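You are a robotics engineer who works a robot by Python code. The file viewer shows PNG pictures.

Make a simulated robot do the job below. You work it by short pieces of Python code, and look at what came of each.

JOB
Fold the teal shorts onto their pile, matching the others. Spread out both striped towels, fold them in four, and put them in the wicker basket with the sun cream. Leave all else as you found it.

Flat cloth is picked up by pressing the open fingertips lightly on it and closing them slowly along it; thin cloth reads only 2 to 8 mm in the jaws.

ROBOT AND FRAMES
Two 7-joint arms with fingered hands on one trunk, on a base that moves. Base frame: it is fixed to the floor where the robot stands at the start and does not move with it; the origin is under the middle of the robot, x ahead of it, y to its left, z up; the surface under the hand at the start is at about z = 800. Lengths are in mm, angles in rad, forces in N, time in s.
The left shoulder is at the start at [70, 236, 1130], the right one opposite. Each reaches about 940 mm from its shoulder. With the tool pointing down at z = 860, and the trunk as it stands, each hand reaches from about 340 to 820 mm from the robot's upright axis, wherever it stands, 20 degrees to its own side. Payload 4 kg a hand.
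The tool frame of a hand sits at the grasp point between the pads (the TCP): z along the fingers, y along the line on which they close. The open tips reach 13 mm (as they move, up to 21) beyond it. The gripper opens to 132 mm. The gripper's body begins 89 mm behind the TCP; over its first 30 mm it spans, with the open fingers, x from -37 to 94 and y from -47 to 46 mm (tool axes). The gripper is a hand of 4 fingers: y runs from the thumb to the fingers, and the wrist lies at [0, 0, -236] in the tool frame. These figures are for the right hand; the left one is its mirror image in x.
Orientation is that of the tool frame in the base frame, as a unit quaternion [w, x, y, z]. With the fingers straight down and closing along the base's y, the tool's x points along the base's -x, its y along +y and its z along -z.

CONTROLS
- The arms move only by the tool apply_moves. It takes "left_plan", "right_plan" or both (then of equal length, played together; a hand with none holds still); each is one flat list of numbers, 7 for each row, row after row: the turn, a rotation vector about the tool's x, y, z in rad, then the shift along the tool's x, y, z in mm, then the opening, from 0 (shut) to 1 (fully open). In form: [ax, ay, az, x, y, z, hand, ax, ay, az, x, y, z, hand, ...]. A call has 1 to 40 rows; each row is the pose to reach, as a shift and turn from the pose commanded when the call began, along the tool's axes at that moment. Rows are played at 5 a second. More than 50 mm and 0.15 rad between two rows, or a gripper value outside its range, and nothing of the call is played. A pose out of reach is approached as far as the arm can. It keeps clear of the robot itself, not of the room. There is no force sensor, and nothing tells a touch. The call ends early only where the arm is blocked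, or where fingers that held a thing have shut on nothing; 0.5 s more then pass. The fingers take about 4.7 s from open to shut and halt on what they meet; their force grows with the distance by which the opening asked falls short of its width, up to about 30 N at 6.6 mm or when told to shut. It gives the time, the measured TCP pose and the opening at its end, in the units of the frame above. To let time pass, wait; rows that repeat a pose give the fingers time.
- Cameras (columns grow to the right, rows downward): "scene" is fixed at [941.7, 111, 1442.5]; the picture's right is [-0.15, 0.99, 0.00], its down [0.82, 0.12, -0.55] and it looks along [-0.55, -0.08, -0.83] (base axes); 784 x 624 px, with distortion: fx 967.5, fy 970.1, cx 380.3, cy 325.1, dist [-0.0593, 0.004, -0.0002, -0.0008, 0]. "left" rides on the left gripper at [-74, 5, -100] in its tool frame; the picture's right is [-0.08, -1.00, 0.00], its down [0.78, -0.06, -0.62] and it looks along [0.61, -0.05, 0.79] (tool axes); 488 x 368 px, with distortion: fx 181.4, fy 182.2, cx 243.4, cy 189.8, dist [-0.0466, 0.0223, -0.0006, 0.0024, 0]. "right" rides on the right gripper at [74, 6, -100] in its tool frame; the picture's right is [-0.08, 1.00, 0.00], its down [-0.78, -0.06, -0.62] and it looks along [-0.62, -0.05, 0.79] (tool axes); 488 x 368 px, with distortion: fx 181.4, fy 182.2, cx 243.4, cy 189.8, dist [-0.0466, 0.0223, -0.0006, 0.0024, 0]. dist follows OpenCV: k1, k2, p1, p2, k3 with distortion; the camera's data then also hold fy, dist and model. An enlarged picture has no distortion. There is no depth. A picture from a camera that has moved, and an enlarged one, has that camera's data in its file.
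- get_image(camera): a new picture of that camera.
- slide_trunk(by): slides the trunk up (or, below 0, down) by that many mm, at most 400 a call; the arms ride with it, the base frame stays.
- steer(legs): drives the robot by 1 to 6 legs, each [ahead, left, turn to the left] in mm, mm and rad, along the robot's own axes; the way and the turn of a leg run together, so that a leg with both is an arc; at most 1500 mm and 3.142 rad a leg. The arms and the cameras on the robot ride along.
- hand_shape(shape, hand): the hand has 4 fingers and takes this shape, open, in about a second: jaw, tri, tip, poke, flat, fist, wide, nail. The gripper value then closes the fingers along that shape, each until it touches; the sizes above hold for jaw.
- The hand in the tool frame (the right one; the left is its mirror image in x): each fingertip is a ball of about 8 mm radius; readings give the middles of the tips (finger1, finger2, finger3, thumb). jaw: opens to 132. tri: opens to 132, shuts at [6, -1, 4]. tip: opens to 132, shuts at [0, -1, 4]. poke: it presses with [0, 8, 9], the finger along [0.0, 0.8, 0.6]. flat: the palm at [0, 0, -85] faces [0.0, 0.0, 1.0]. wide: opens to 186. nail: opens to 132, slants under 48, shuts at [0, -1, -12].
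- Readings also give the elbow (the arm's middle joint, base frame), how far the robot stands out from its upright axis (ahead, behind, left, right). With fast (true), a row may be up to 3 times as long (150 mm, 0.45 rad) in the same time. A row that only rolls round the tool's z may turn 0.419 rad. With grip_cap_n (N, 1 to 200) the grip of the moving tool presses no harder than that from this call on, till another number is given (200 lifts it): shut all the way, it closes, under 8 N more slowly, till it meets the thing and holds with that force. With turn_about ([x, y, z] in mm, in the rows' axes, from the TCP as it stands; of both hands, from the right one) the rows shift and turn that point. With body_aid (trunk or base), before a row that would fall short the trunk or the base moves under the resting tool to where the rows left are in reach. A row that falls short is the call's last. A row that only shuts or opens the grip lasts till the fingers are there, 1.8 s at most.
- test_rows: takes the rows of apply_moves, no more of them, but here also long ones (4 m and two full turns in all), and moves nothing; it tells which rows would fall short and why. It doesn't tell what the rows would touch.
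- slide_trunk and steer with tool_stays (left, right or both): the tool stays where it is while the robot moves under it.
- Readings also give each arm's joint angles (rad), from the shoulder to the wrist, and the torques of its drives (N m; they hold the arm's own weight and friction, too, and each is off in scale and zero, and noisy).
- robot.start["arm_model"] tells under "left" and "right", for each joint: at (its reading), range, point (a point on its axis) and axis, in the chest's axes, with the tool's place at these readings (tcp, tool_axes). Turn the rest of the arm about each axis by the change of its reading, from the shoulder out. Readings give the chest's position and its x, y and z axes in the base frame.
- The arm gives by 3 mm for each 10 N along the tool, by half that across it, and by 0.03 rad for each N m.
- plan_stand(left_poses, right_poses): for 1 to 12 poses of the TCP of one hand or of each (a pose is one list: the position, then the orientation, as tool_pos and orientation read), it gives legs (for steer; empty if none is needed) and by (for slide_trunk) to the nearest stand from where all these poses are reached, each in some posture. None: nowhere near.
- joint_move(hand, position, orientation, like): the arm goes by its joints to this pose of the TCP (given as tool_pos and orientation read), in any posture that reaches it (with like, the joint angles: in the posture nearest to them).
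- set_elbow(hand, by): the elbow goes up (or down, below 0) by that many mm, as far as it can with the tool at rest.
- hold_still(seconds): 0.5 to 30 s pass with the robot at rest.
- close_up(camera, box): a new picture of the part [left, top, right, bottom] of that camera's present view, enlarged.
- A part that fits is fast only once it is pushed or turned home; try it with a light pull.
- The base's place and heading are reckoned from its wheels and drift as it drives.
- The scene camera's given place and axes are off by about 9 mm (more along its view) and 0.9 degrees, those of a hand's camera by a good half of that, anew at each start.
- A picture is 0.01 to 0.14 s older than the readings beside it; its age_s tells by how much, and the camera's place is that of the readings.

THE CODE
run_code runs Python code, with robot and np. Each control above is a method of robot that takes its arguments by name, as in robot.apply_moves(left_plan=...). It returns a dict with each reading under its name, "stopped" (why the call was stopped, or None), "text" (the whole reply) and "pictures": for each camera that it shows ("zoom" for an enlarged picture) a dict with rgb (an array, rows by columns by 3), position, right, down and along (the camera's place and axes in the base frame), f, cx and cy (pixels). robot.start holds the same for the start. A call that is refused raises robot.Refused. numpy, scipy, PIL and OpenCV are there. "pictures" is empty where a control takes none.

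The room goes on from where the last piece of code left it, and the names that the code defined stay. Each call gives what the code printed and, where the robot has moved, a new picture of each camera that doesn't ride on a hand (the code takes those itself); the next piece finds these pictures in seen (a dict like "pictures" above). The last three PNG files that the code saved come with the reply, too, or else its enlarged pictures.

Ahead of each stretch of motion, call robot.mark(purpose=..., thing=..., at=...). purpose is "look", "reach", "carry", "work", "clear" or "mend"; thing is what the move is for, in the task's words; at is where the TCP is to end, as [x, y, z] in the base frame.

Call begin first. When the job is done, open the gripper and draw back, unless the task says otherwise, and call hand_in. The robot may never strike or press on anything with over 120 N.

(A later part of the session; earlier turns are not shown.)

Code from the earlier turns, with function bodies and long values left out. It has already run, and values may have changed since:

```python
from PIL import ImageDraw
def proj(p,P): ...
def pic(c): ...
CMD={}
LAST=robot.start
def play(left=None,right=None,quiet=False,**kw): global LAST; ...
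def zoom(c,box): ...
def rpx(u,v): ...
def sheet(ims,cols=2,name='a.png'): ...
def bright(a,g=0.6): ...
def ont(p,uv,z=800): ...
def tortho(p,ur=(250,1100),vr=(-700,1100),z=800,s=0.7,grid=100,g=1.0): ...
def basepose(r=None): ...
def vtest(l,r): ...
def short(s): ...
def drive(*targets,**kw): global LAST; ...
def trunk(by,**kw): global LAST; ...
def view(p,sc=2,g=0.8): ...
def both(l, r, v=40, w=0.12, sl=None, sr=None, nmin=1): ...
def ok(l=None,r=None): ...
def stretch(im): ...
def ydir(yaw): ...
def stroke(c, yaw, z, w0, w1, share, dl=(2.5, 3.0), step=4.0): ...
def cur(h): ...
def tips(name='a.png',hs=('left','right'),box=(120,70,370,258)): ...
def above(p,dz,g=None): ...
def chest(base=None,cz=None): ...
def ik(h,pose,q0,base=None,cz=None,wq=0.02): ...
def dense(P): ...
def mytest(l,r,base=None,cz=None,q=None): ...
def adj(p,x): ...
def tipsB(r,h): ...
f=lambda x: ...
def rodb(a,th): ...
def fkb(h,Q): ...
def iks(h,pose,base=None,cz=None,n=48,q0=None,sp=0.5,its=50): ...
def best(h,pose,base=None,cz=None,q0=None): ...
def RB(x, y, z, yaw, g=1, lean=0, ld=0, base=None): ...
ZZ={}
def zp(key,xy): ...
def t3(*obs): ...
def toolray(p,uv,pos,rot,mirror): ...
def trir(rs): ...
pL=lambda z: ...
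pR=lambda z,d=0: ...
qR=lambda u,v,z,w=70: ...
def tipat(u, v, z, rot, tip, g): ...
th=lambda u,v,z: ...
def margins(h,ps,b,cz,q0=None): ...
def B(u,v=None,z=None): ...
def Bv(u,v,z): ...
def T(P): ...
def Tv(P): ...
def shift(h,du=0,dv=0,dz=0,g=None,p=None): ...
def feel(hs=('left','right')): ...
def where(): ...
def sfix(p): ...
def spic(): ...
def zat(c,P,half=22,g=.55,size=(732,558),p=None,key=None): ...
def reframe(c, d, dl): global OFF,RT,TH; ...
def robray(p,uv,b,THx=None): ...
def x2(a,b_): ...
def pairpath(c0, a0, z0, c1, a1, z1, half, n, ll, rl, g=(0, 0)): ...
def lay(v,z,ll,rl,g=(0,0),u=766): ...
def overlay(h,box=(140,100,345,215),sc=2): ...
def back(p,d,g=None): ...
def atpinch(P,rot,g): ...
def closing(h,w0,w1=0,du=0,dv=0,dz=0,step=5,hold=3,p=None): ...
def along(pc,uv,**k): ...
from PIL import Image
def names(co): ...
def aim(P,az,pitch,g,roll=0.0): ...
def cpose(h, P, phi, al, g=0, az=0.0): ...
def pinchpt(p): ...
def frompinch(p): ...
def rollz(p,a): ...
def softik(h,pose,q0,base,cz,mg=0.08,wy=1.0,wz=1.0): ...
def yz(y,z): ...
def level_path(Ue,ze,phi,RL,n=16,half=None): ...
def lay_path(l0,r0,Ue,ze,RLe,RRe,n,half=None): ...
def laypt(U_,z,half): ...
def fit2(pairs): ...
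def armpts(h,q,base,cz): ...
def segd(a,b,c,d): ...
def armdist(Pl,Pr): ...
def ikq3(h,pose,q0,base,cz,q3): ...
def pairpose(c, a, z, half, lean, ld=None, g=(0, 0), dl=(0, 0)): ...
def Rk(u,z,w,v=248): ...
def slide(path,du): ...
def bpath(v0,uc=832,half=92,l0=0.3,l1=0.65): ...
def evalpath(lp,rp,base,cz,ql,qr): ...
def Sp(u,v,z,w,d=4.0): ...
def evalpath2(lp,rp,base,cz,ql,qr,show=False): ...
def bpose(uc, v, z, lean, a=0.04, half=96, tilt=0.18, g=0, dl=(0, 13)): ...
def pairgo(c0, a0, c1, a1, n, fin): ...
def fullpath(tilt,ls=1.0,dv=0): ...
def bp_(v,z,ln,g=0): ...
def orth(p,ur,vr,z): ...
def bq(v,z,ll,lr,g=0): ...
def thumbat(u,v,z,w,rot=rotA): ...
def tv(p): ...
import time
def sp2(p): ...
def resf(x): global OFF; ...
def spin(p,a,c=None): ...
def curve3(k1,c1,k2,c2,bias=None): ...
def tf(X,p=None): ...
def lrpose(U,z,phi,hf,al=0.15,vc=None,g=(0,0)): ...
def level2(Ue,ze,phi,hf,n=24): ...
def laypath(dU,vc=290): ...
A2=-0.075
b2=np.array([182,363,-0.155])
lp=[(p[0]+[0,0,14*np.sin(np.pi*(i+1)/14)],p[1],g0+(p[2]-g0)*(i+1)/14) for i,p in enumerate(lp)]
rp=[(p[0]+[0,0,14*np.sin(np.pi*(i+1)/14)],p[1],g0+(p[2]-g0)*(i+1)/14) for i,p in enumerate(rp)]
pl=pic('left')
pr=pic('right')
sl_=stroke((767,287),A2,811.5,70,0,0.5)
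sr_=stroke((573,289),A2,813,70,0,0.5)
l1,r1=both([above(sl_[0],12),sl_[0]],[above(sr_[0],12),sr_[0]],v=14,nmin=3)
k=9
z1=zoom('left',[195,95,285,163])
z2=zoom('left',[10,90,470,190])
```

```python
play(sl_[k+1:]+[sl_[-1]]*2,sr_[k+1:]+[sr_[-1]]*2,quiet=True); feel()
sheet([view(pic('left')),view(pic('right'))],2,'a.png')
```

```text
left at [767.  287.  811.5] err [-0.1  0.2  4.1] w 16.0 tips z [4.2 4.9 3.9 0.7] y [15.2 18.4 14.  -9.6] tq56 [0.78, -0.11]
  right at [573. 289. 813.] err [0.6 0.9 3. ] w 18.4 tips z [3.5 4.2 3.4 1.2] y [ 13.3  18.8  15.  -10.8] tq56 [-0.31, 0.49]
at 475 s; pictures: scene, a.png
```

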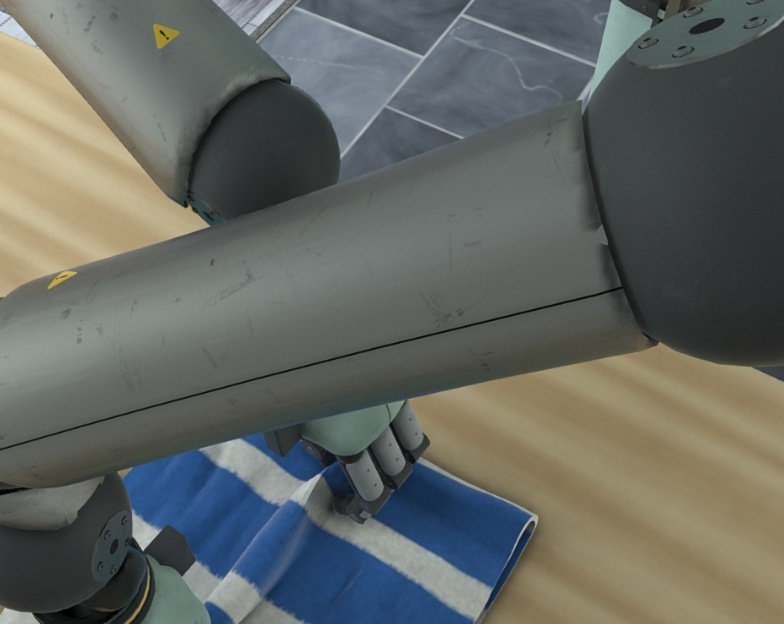

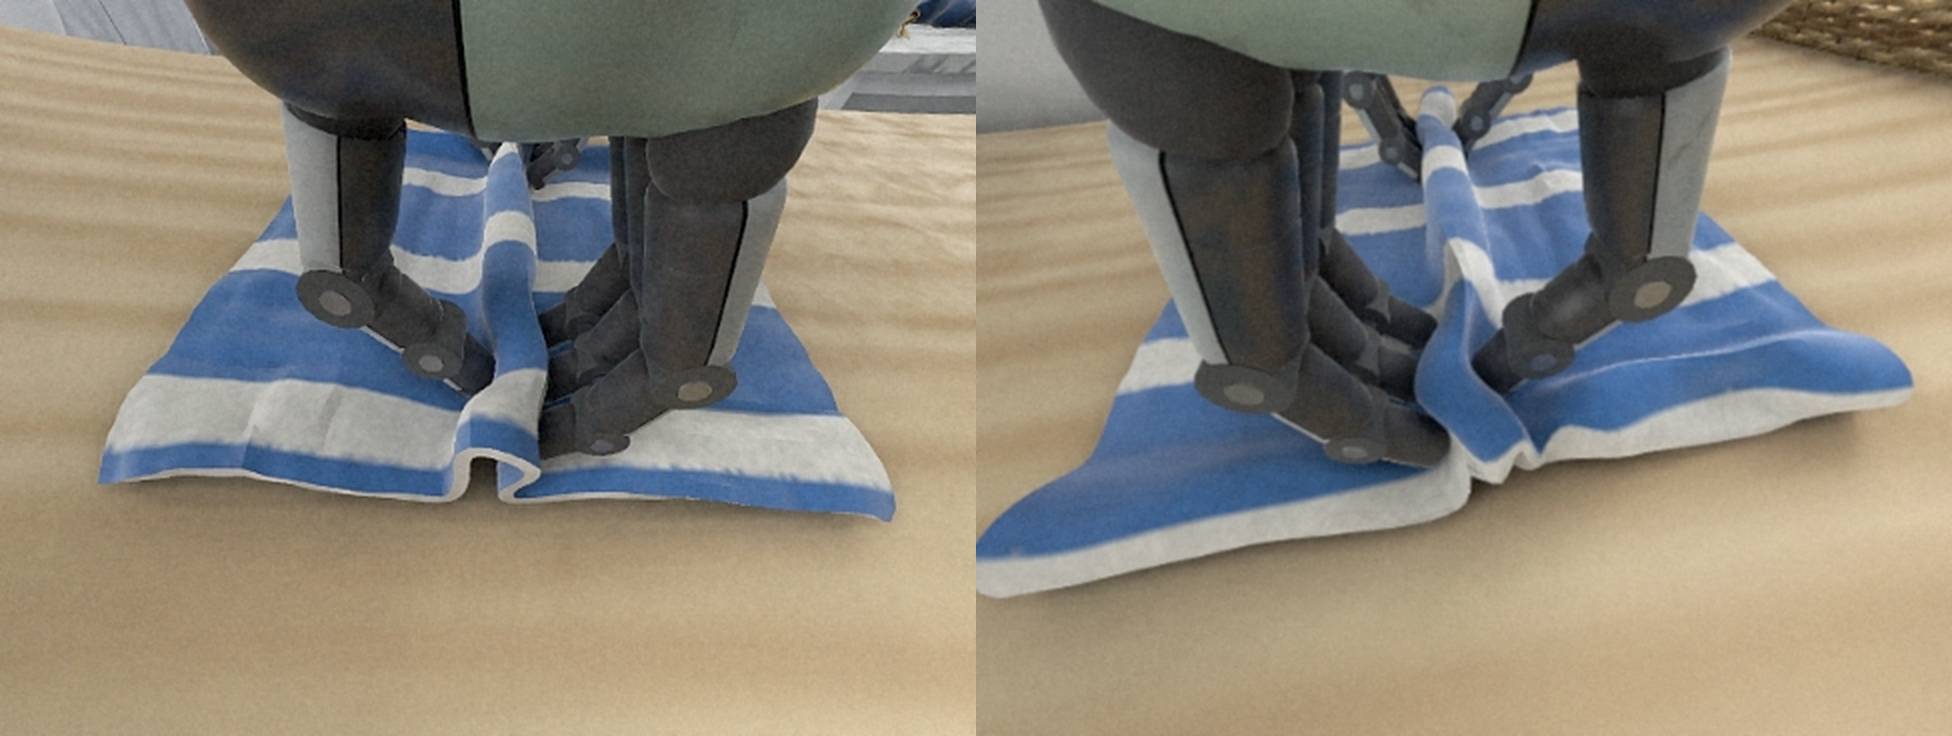

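```python
l0,r0=CMD['left'],CMD['right']
lp,rp=[],[]
for dz_ in (5,14,28,48,72,98,124,148,168,182,190):
    lp.append(above(l0,dz_)); rp.append(above(r0,dz_))
ql0=np.array(LAST['left_joint angles']); qr0=np.array(LAST['right_joint angles'])
print(evalpath2(lp,rp,basepose(),LAST['chest position'][2],ql0,qr0))
if ok(lp,rp):
    robot.mark(purpose='work',thing='blue striped towel, second fold',at=[float(x) for x in lp[-1][0]])
    play(lp,rp,quiet=True); time.sleep(2); where()
    pl=pic('left'); pr=pic('right')
    sheet([view(pl),view(pr)],2,'a.png')
```

```text
[0.0, 0.0, 137.72, 0.98, 1.88, 398.69]
left [ 766.8  286.8 1001.4] w 9.9 z axis [ 0.01  0.08 -1.  ] y axis [0.07 0.99 0.08]
right [ 573.4  288.7 1002.7] w 10.7 z axis [ 0.01  0.08 -1.  ] y axis [0.07 0.99 0.08]
at 480 s; pictures: scene, a.png
```

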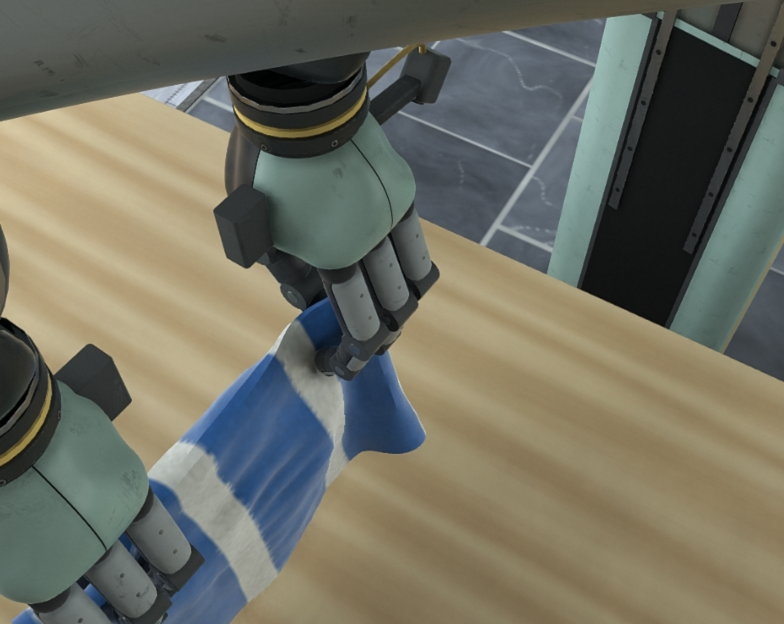

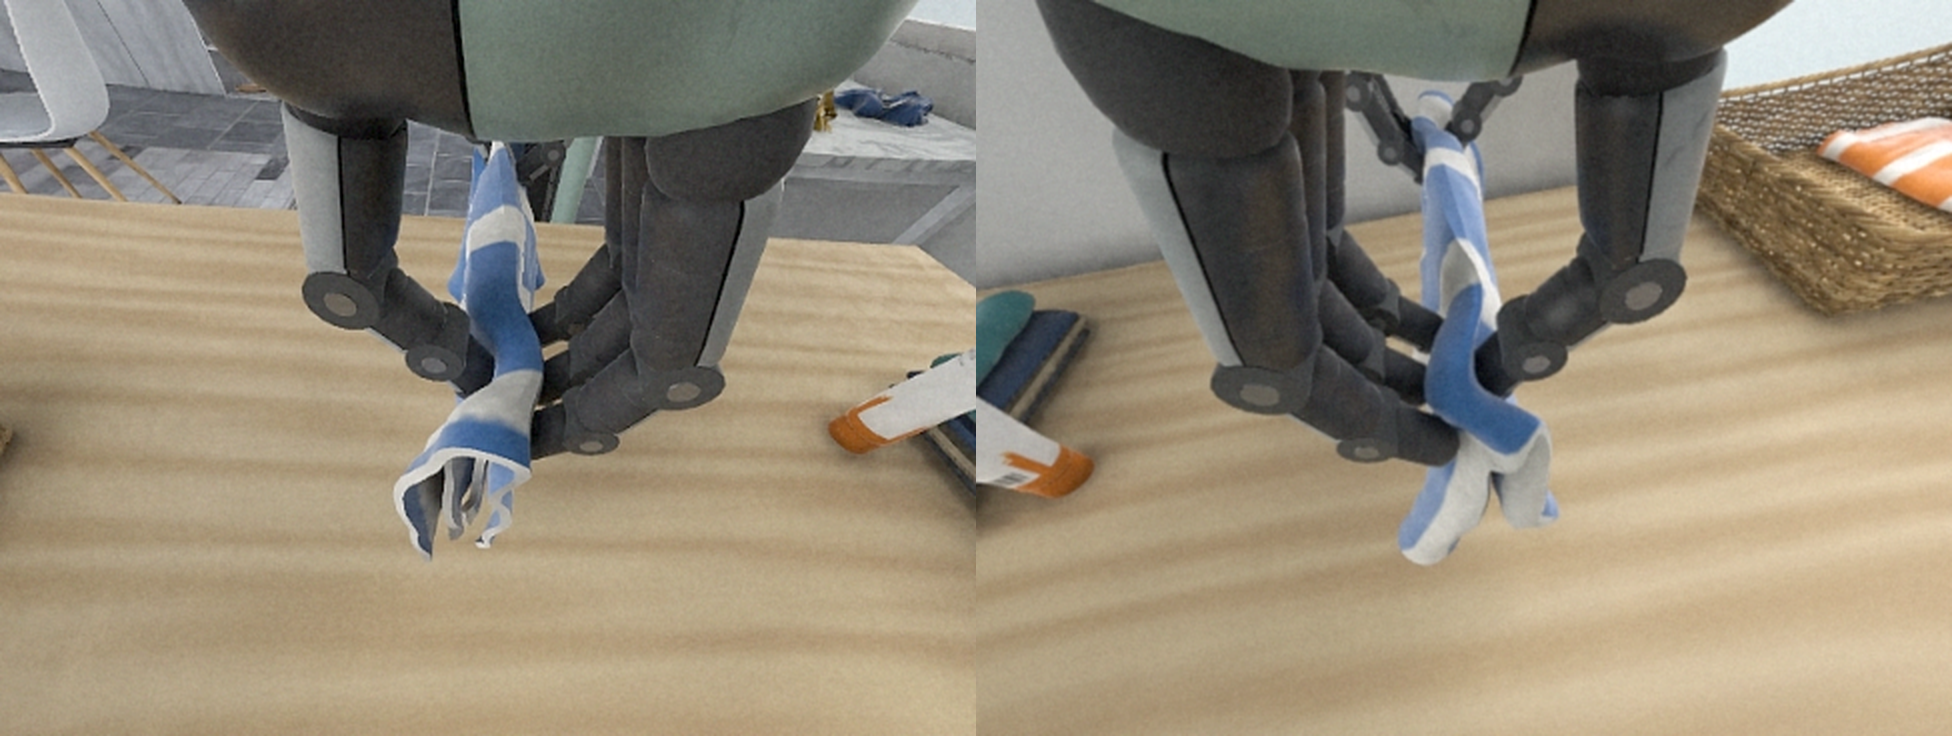

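```python
z=zoom('right',[0,190,170,360]); ZZ['k']=(z,True,(z['rgb'].shape[1]*2,z['rgb'].shape[0]*2)); im=Image.fromarray(bright(z['rgb'],.7)).rotate(180).resize(ZZ['k'][2],Image.LANCZOS); im.save('a.png'); print(im.size)
sheet([tortho([pr],(600,1120),(-450,100),zz,1.2,50) for zz in (800,828,897)],3,'b.png')
print(ont(pr,rpx(1828-976,315)), 'tube',ont(pl,rpx(845,440)),ont(pr,rpx(1075-976,480)))
```

```text
(976, 744)
Traceback (most recent call last):
  File "code231", line 3, in <module>
    print(ont(pr,rpx(1828-976,315)), 'tube',ont(pl,rpx(845,440)),ont(pr,rpx(1075-976,480)))
          ~~~^^^^^^^^^^^^^^^^^^^^^^
  File "code7", line 7, in ont
    def ont(p,uv,z=800): return np.round(T(onz(p,uv,z)),1)
                                           ~~~^^^^^^^^
  File "code2", line 31, in onz
    d=ray(p,uv); o=np.array(p['position'],float)
  File "code2", line 27, in ray
    n=cv2.undistortPointsIter(uv,K(p),D(p),None,None,(cv2.TERM_CRITERIA_COUNT|cv2.TERM_CRITERIA_EPS,100,1e-9)).reshape(-1,2)
                                 ~^^^
TypeError: 'numpy.ndarray' object is not callable
at 481 s; pictures: a.png, b.png
```

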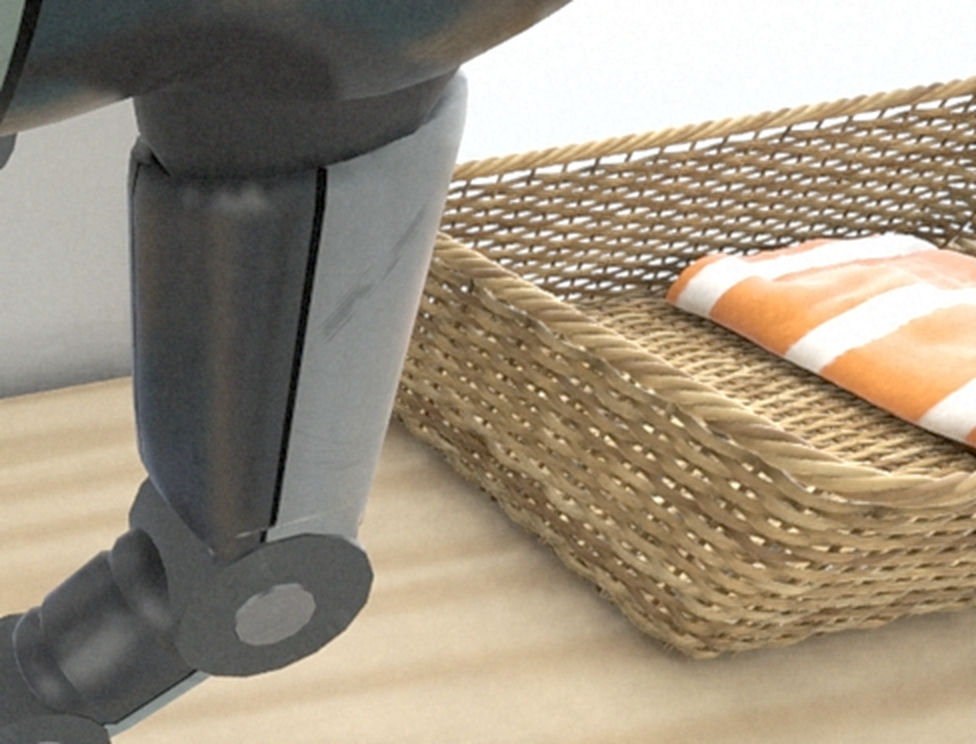

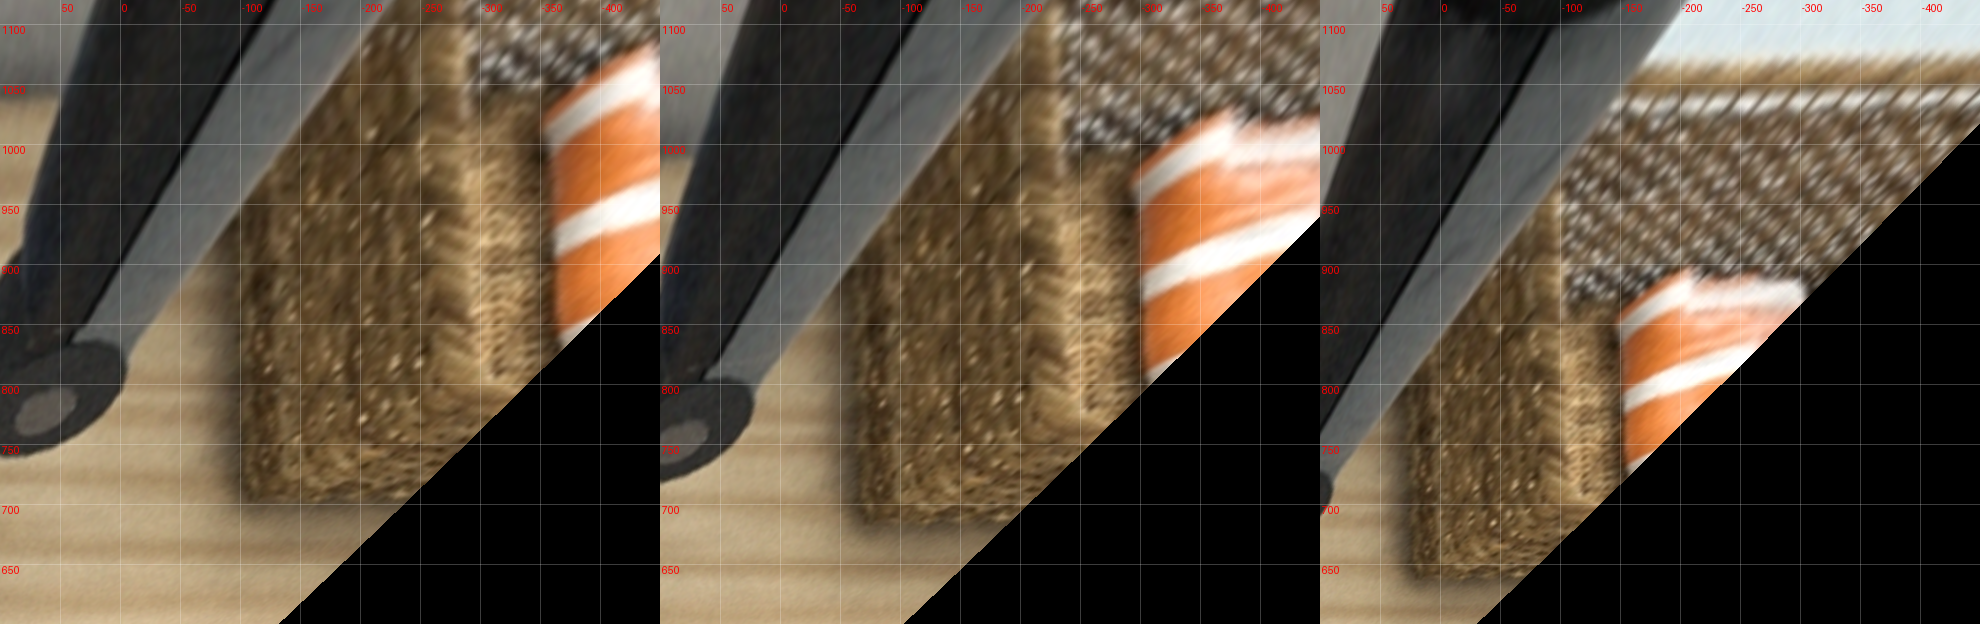

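```python
def K(p): return np.array([[p['f'],0,p['cx']],[0,p.get('fy',p['f']),p['cy']],[0,0,1.]])
print(ont(pr,rpx(1828-976,315)), 'tube',ont(pl,rpx(845,440)),ont(pr,rpx(1075-976,480)))
BK=dict(uc=870,a=0.0,tl=0.2,tr=0.14)
def bq2(v,z,ll,lr,g=0):
    uc=BK['uc']-BK['a']*(v+270)
    return bpose(uc,v,z,ll,a=BK['a'],half=97,tilt=BK['tl'],g=g,dl=(0,9))[0], bpose(uc,v,z,lr,a=BK['a'],half=97,tilt=BK['tr'],g=g,dl=(0,9))[1]
def bpath(v0,v1):
    P=[(v0,1060,.1,.1,0),(v0,1010,.12,.12,0),(v0,965,.18,.15,0),(v0+(v1-v0)*.15,935,.28,.22,0),(v0+(v1-v0)*.45,898,.44,.34,0),(v0+(v1-v0)*.75,868,.58,.46,0),(v1,852,.68,.53,0),(v1+8,851,.58,.46,.18),(v1+20,851,.42,.35,.26),(v1+30,858,.25,.22,.28),(v1+30,900,.15,.15,.3),(v1+25,980,.1,.1,.3)]
    q=[bq2(*p) for p in P]; return [a for a,b in q],[b for a,b in q]
lp,rp=bpath(-338,-213)
ql0=np.array(LAST['left_joint angles']); qr0=np.array(LAST['right_joint angles'])
for b in [(283,5,-0.525),(283,-30,-0.45),(283,-70,-0.35),(283,-110,-0.25),(283,-70,-0.5),(283,-30,-0.6)]:
    for cz in (1300,1344):
        print(b,cz,evalpath2(lp,rp,np.array(b),cz,ql0,qr0))
```

```text
[[ 704.6 -110.8  800. ]] tube [[689.3 659.8 800. ]] [[669.5 658.7 800. ]]
(283, 5, -0.525) 1300 [0.0, 0.05, 109.1, 0.57, 1.13, 462.74]
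(283, 5, -0.525) 1344 [0.0, 0.04, 113.14, 0.55, 0.99, 463.21]
(283, -30, -0.45) 1300 [0.0, 0.07, 112.27, 0.62, 1.18, 455.35]
(283, -30, -0.45) 1344 [0.0, 0.06, 116.64, 0.61, 1.04, 455.11]
(283, -70, -0.35) 1300 [0.0, 0.07, 111.43, 0.65, 1.23, 451.73]
(283, -70, -0.35) 1344 [0.0, 0.07, 115.29, 0.65, 1.09, 450.98]
(283, -110, -0.25) 1300 [0.0, 0.07, 108.65, 0.68, 1.25, 451.55]
(283, -110, -0.25) 1344 [0.0, 0.07, 111.9, 0.67, 1.12, 450.48]
(283, -70, -0.5) 1300 [0.0, 0.22, 141.56, 0.97, 1.16, 433.53]
(283, -70, -0.5) 1344 [0.0, 0.21, 145.18, 0.97, 1.02, 432.37]
(283, -30, -0.6) 1300 [0.0, 0.21, 143.29, 0.94, 1.09, 436.69]
(283, -30, -0.6) 1344 [0.0, 0.19, 147.36, 0.95, 0.95, 437.31]
at 481 s; pictures: none, as the robot has not moved
```

```python
res=[]
for tl_,tr_ in [(0.2,0.2),(0.15,0.2),(0.1,0.15),(0.23,0.23),(0.1,0.2)]:
    BK.update(tl=tl_,tr=tr_)
    lp,rp=bpath(-338,-213); sel=[0,4,6,8,9,11]
    l_=[lp[i] for i in sel]; r_=[rp[i] for i in sel]
    for b in [(283,5,-0.525),(283,-20,-0.475),(283,20,-0.6),(283,-20,-0.54),(283,-50,-0.42)]:
        e=evalpath2(l_,r_,np.array(b),1344,ql0,qr0); print(tl_,tr_,b,e)
```

```text
0.2 0.2 (283, 5, -0.525) [0.0, 0.0, 126.78, 0.55, 1.04, 455.08]
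0.2 0.2 (283, -20, -0.475) [0.0, 0.02, 130.06, 0.6, 1.09, 447.79]
0.2 0.2 (283, 20, -0.6) [0.0, 0.02, 135.89, 0.6, 0.98, 456.18]
0.2 0.2 (283, -20, -0.54) [0.0, 0.08, 146.76, 0.75, 1.07, 441.45]
0.2 0.2 (283, -50, -0.42) [0.0, 0.05, 134.7, 0.67, 1.13, 440.76]
0.15 0.2 (283, 5, -0.525) [0.01, 0.0, 124.31, 0.4, 1.04, 455.08]
0.15 0.2 (283, -20, -0.475) [0.0, 0.02, 130.89, 0.55, 1.09, 447.79]
0.15 0.2 (283, 20, -0.6) [0.0, 0.02, 136.71, 0.55, 0.98, 456.18]
0.15 0.2 (283, -20, -0.54) [0.0, 0.08, 147.38, 0.67, 1.07, 441.45]
0.15 0.2 (283, -50, -0.42) [0.0, 0.05, 133.78, 0.6, 1.13, 440.76]
0.1 0.15 (283, 5, -0.525) [0.04, 0.04, 120.39, 0.4, 1.02, 461.91]
0.1 0.15 (283, -20, -0.475) [0.02, 0.05, 118.48, 0.41, 1.06, 455.29]
0.1 0.15 (283, 20, -0.6) [0.01, 0.06, 123.21, 0.41, 0.96, 461.78]
0.1 0.15 (283, -20, -0.54) [0.0, 0.11, 134.97, 0.6, 1.0, 447.86]
0.1 0.15 (283, -50, -0.42) [0.0, 0.08, 123.76, 0.56, 1.11, 448.74]
0.23 0.23 (283, 5, -0.525) [0.0, 0.0, 132.85, 0.58, 1.09, 448.88]
0.23 0.23 (283, -20, -0.475) [0.0, 0.01, 136.77, 0.64, 1.11, 443.0]
0.23 0.23 (283, 20, -0.6) [0.0, 0.0, 142.5, 0.64, 0.99, 452.59]
0.23 0.23 (283, -20, -0.54) [0.0, 0.06, 151.86, 0.8, 1.08, 437.39]
0.23 0.23 (283, -50, -0.42) [0.0, 0.04, 141.06, 0.72, 1.15, 435.69]
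0.1 0.2 (283, 5, -0.525) [0.04, 0.0, 131.26, 0.4, 1.04, 455.08]
0.1 0.2 (283, -20, -0.475) [0.02, 0.02, 129.14, 0.41, 1.09, 447.79]
0.1 0.2 (283, 20, -0.6) [0.01, 0.02, 134.37, 0.41, 0.98, 456.18]
0.1 0.2 (283, -20, -0.54) [0.0, 0.08, 146.25, 0.6, 1.07, 441.45]
0.1 0.2 (283, -50, -0.42) [0.0, 0.05, 134.38, 0.56, 1.13, 440.76]
at 481 s; pictures: none, as the robot has not moved
```

```python
BK.update(tl=0.23,tr=0.23)
robot.mark(purpose='carry',thing='blue striped towel, to the wicker basket',at=[float(x) for x in bq2(-213,852,.68,.53)[0][0]])
trunk(68)
drive((280,10,-0.565)); time.sleep(2); where()
pl=pic('left'); pr=pic('right')
sheet([view(pl),view(pr)],2,'a.png')
sheet([tortho([p],(640,1140),(-640,0),zz,1.4,50) for p in (pl,pr) for zz in (812,897)],2,'b.png')
```

```text
chest [287.4, 312.0, 1361.6] None
base [278.48   14.033  -0.554] stopped None
left [ 784.4 -286.8 1069.4] w 9.9 z axis [ 0.04  0.07 -1.  ] y axis [0.45 0.89 0.08]
right [ 607.1 -209.9 1070.5] w 9.5 z axis [ 0.04  0.07 -1.  ] y axis [0.45 0.89 0.08]
at 487 s; pictures: scene, a.png, b.png
```

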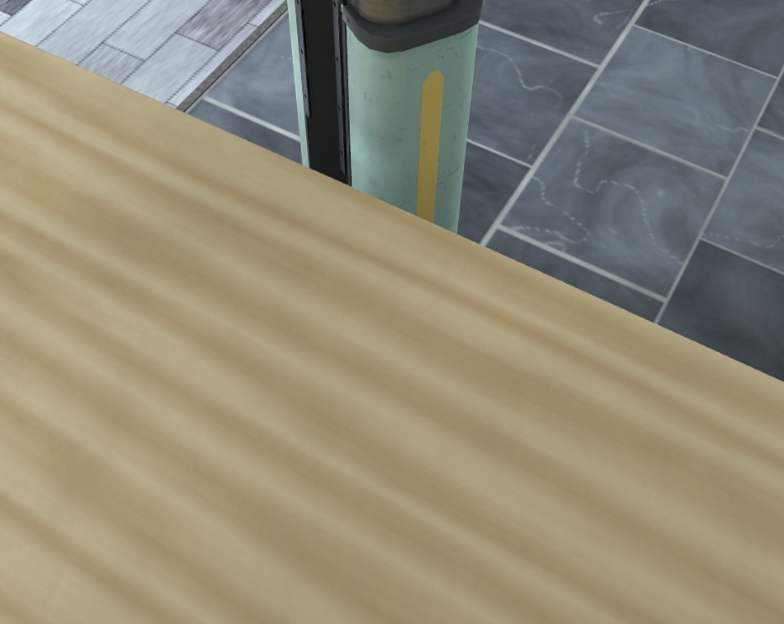

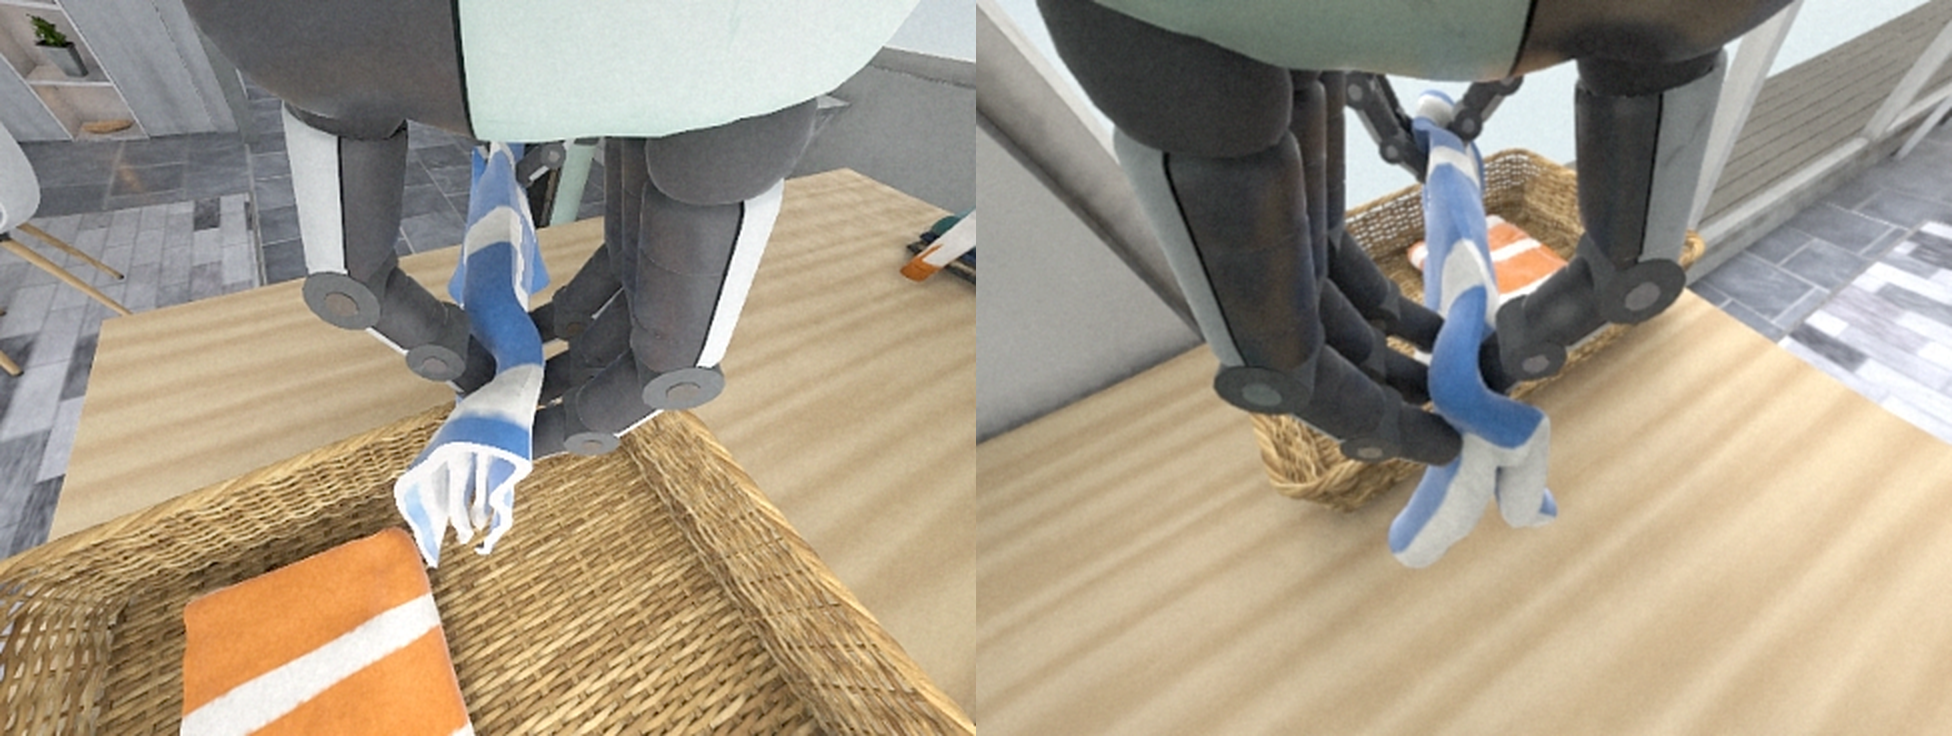

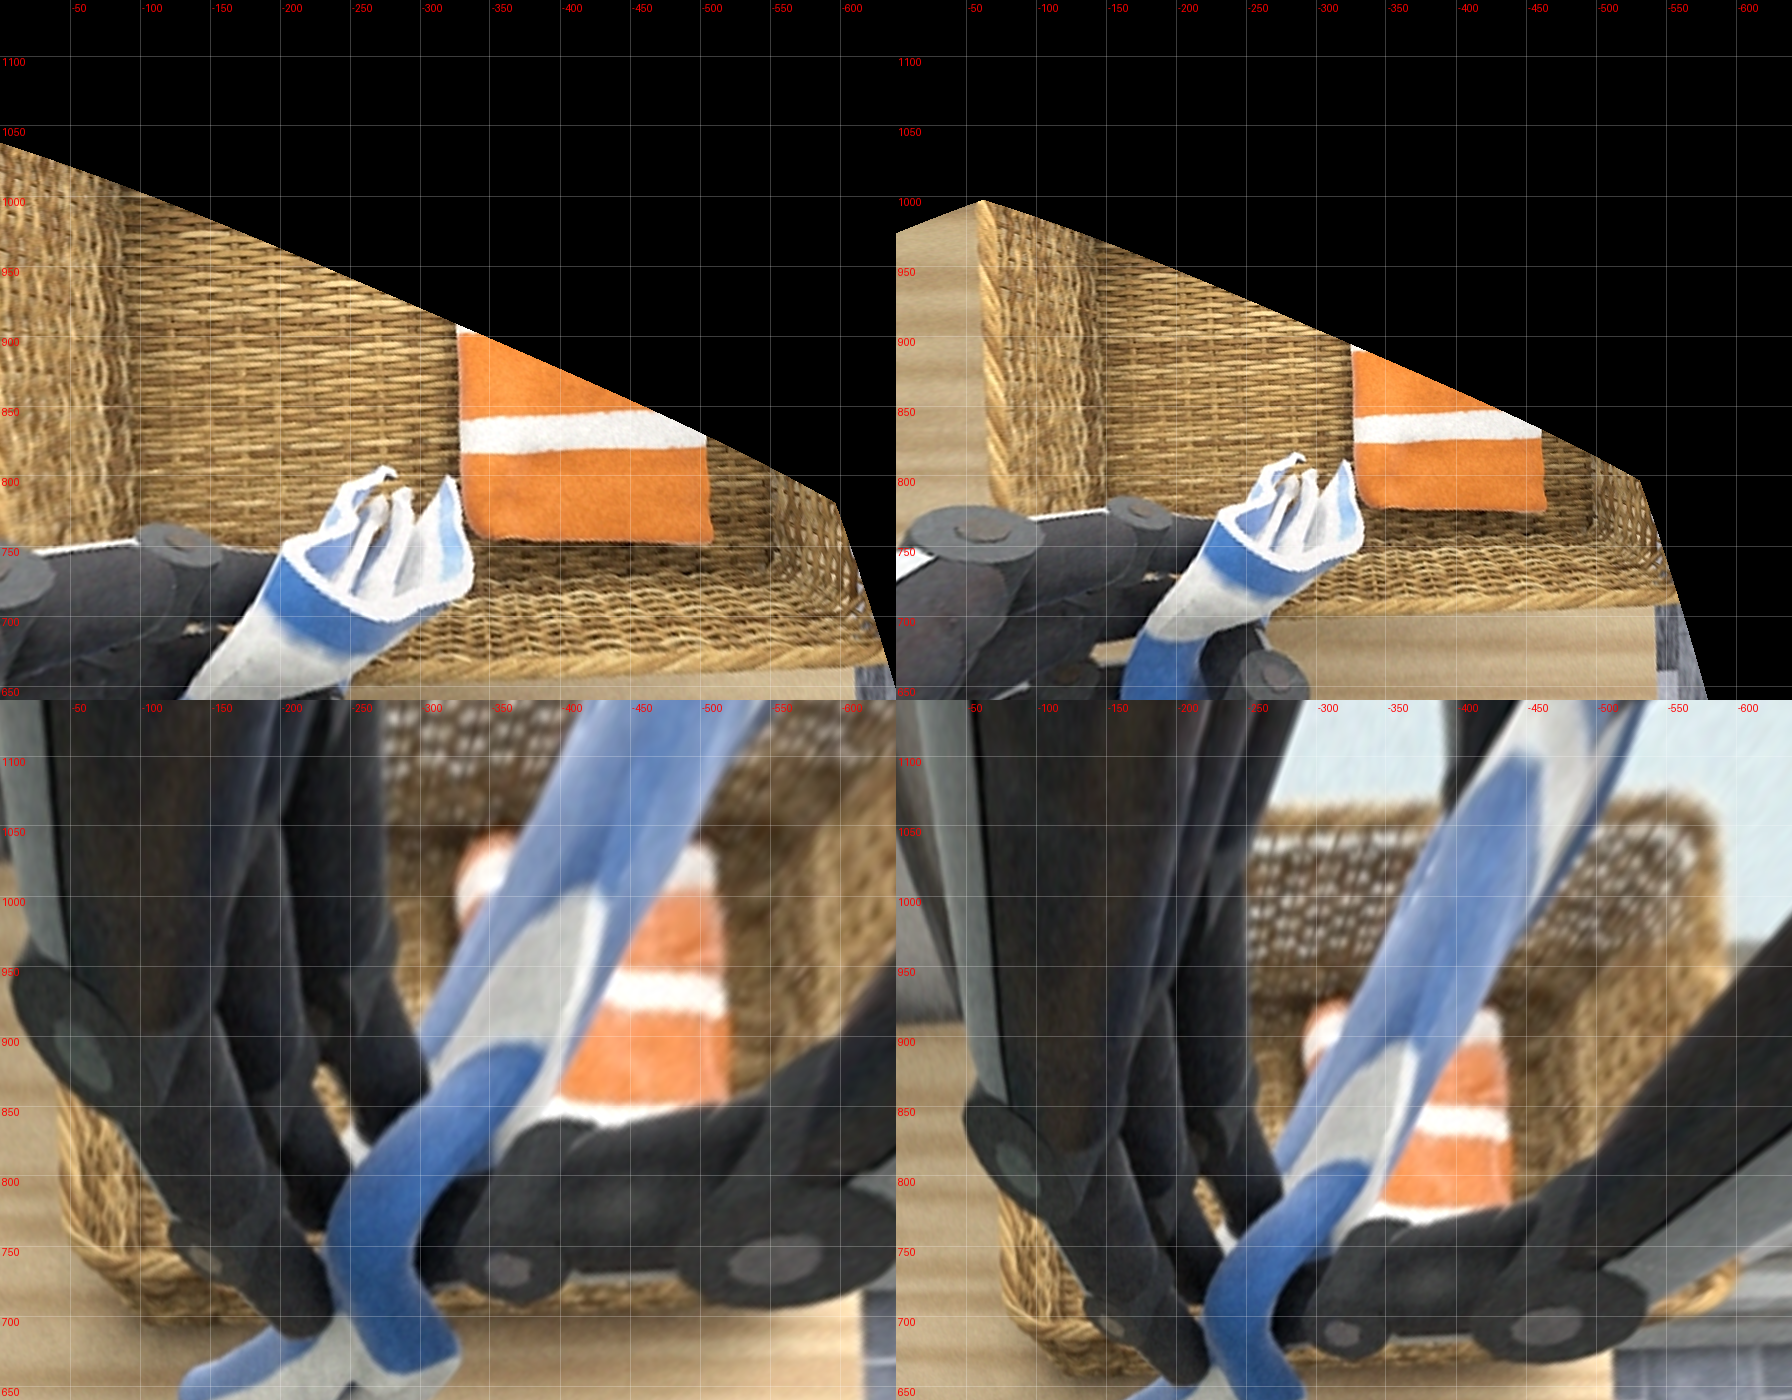

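```python
z=zoom('right',[340,140,488,368]); ZZ['k']=(z,True,(z['rgb'].shape[1]*2,z['rgb'].shape[0]*2)); im=Image.fromarray(bright(z['rgb'],.8)).rotate(180).resize(ZZ['k'][2],Image.LANCZOS)
d=ImageDraw.Draw(im); hh,ww=z['rgb'].shape[:2]
for v,col in ((-50,'red'),(-100,'yellow'),(-150,'green'),(-200,'cyan')):
    for zz in range(800,1200,40):
        u_,v_=proj(z,B(1035,v,zz))[0]; x=(ww-1-u_)*2; y=(hh-1-v_)*2; d.ellipse([x-3,y-3,x+3,y+3],fill=col)
im.save('a.png'); print(im.size, T(pr['position']))
```

```text
(976, 744) [ 540.14762516 -177.74019422 1171.3       ]
at 488 s; pictures: a.png
```

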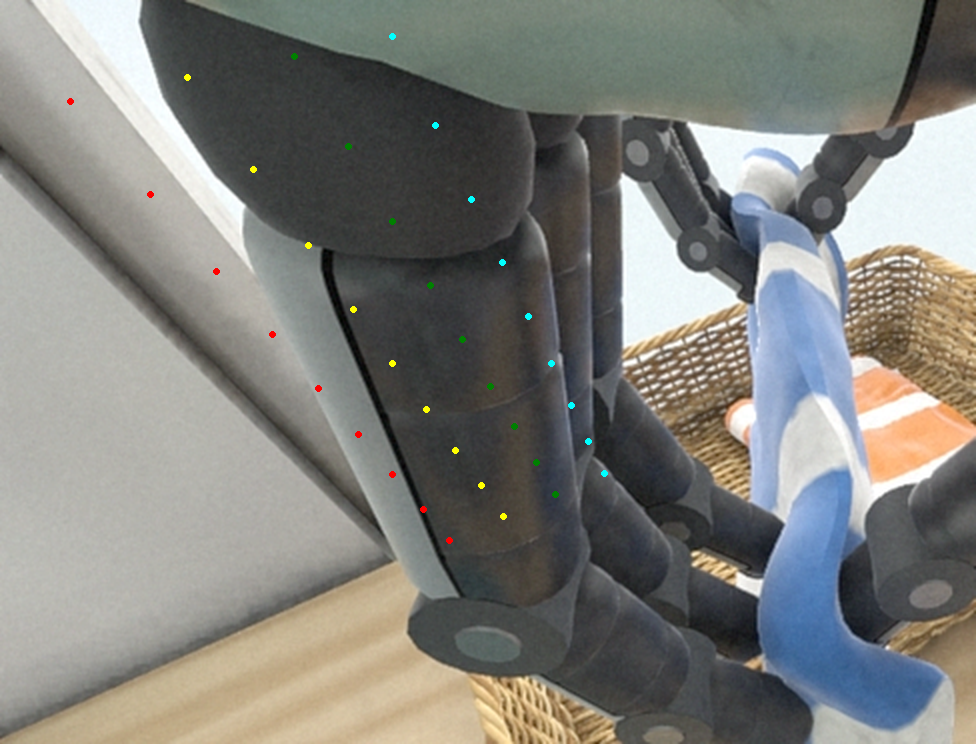

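```python
BK.update(uc=875,a=0.02,tl=0.23,tr=0.23)
V0,V1=-322,-205
fin=bq2(V0,1062,.1,.1)
lp,rp=pairgo(None,None,None,None,12,fin)
for zz in (1045,1020,1000):
    a,b=bq2(V0,zz,.12,.12); lp.append(a); rp.append(b)
l3,r3=bpath(V0,V1)
ql0=np.array(LAST['left_joint angles']); qr0=np.array(LAST['right_joint angles'])
print(evalpath2(lp+l3[2:],rp+r3[2:],basepose(),LAST['chest position'][2],ql0,qr0))
print(short(vtest(lp+l3[2:],None)),'||',short(vtest(None,rp+r3[2:])),'||',short(vtest(lp+l3[2:],rp+r3[2:])))
```

```text
[0.0, 0.0, 140.82, 0.59, 0.95, 407.79]
OK || right hand would fall short: row 7, 8, 9, 10, 11, 12, 13, 14, 15, 16, 17, 18, 20 (row 7: the arm would meet th; short by 10.0 mm and 0.017 rad || OK
at 488 s; pictures: scene
```

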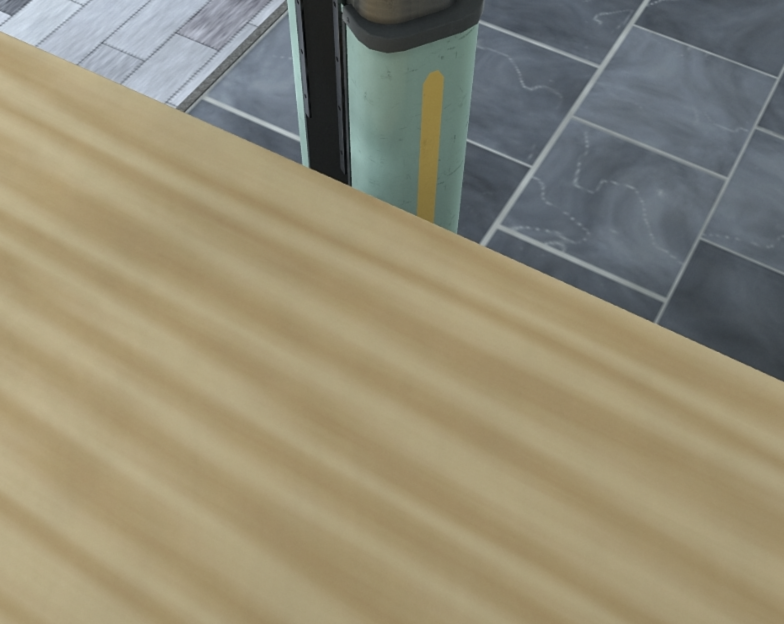

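```python
play(lp,rp,quiet=True); time.sleep(2); where()
pl=pic('left'); pr=pic('right')
sheet([view(pl),view(pr)],2,'a.png')
sheet([tortho([p],(640,1140),(-640,0),zz,1.4,50) for p in (pl,pr) for zz in (812,897)],2,'b.png')
```

```text
left [ 974.1 -316.9  999.6] w 9.7 z axis [ 0.23 -0.11 -0.97] y axis [-0.01  0.99 -0.12]
right [ 779.3 -327.4  999.6] w 9.2 z axis [ 0.23 -0.11 -0.97] y axis [-0.02  0.99 -0.12]
at 494 s; pictures: scene, a.png, b.png
```

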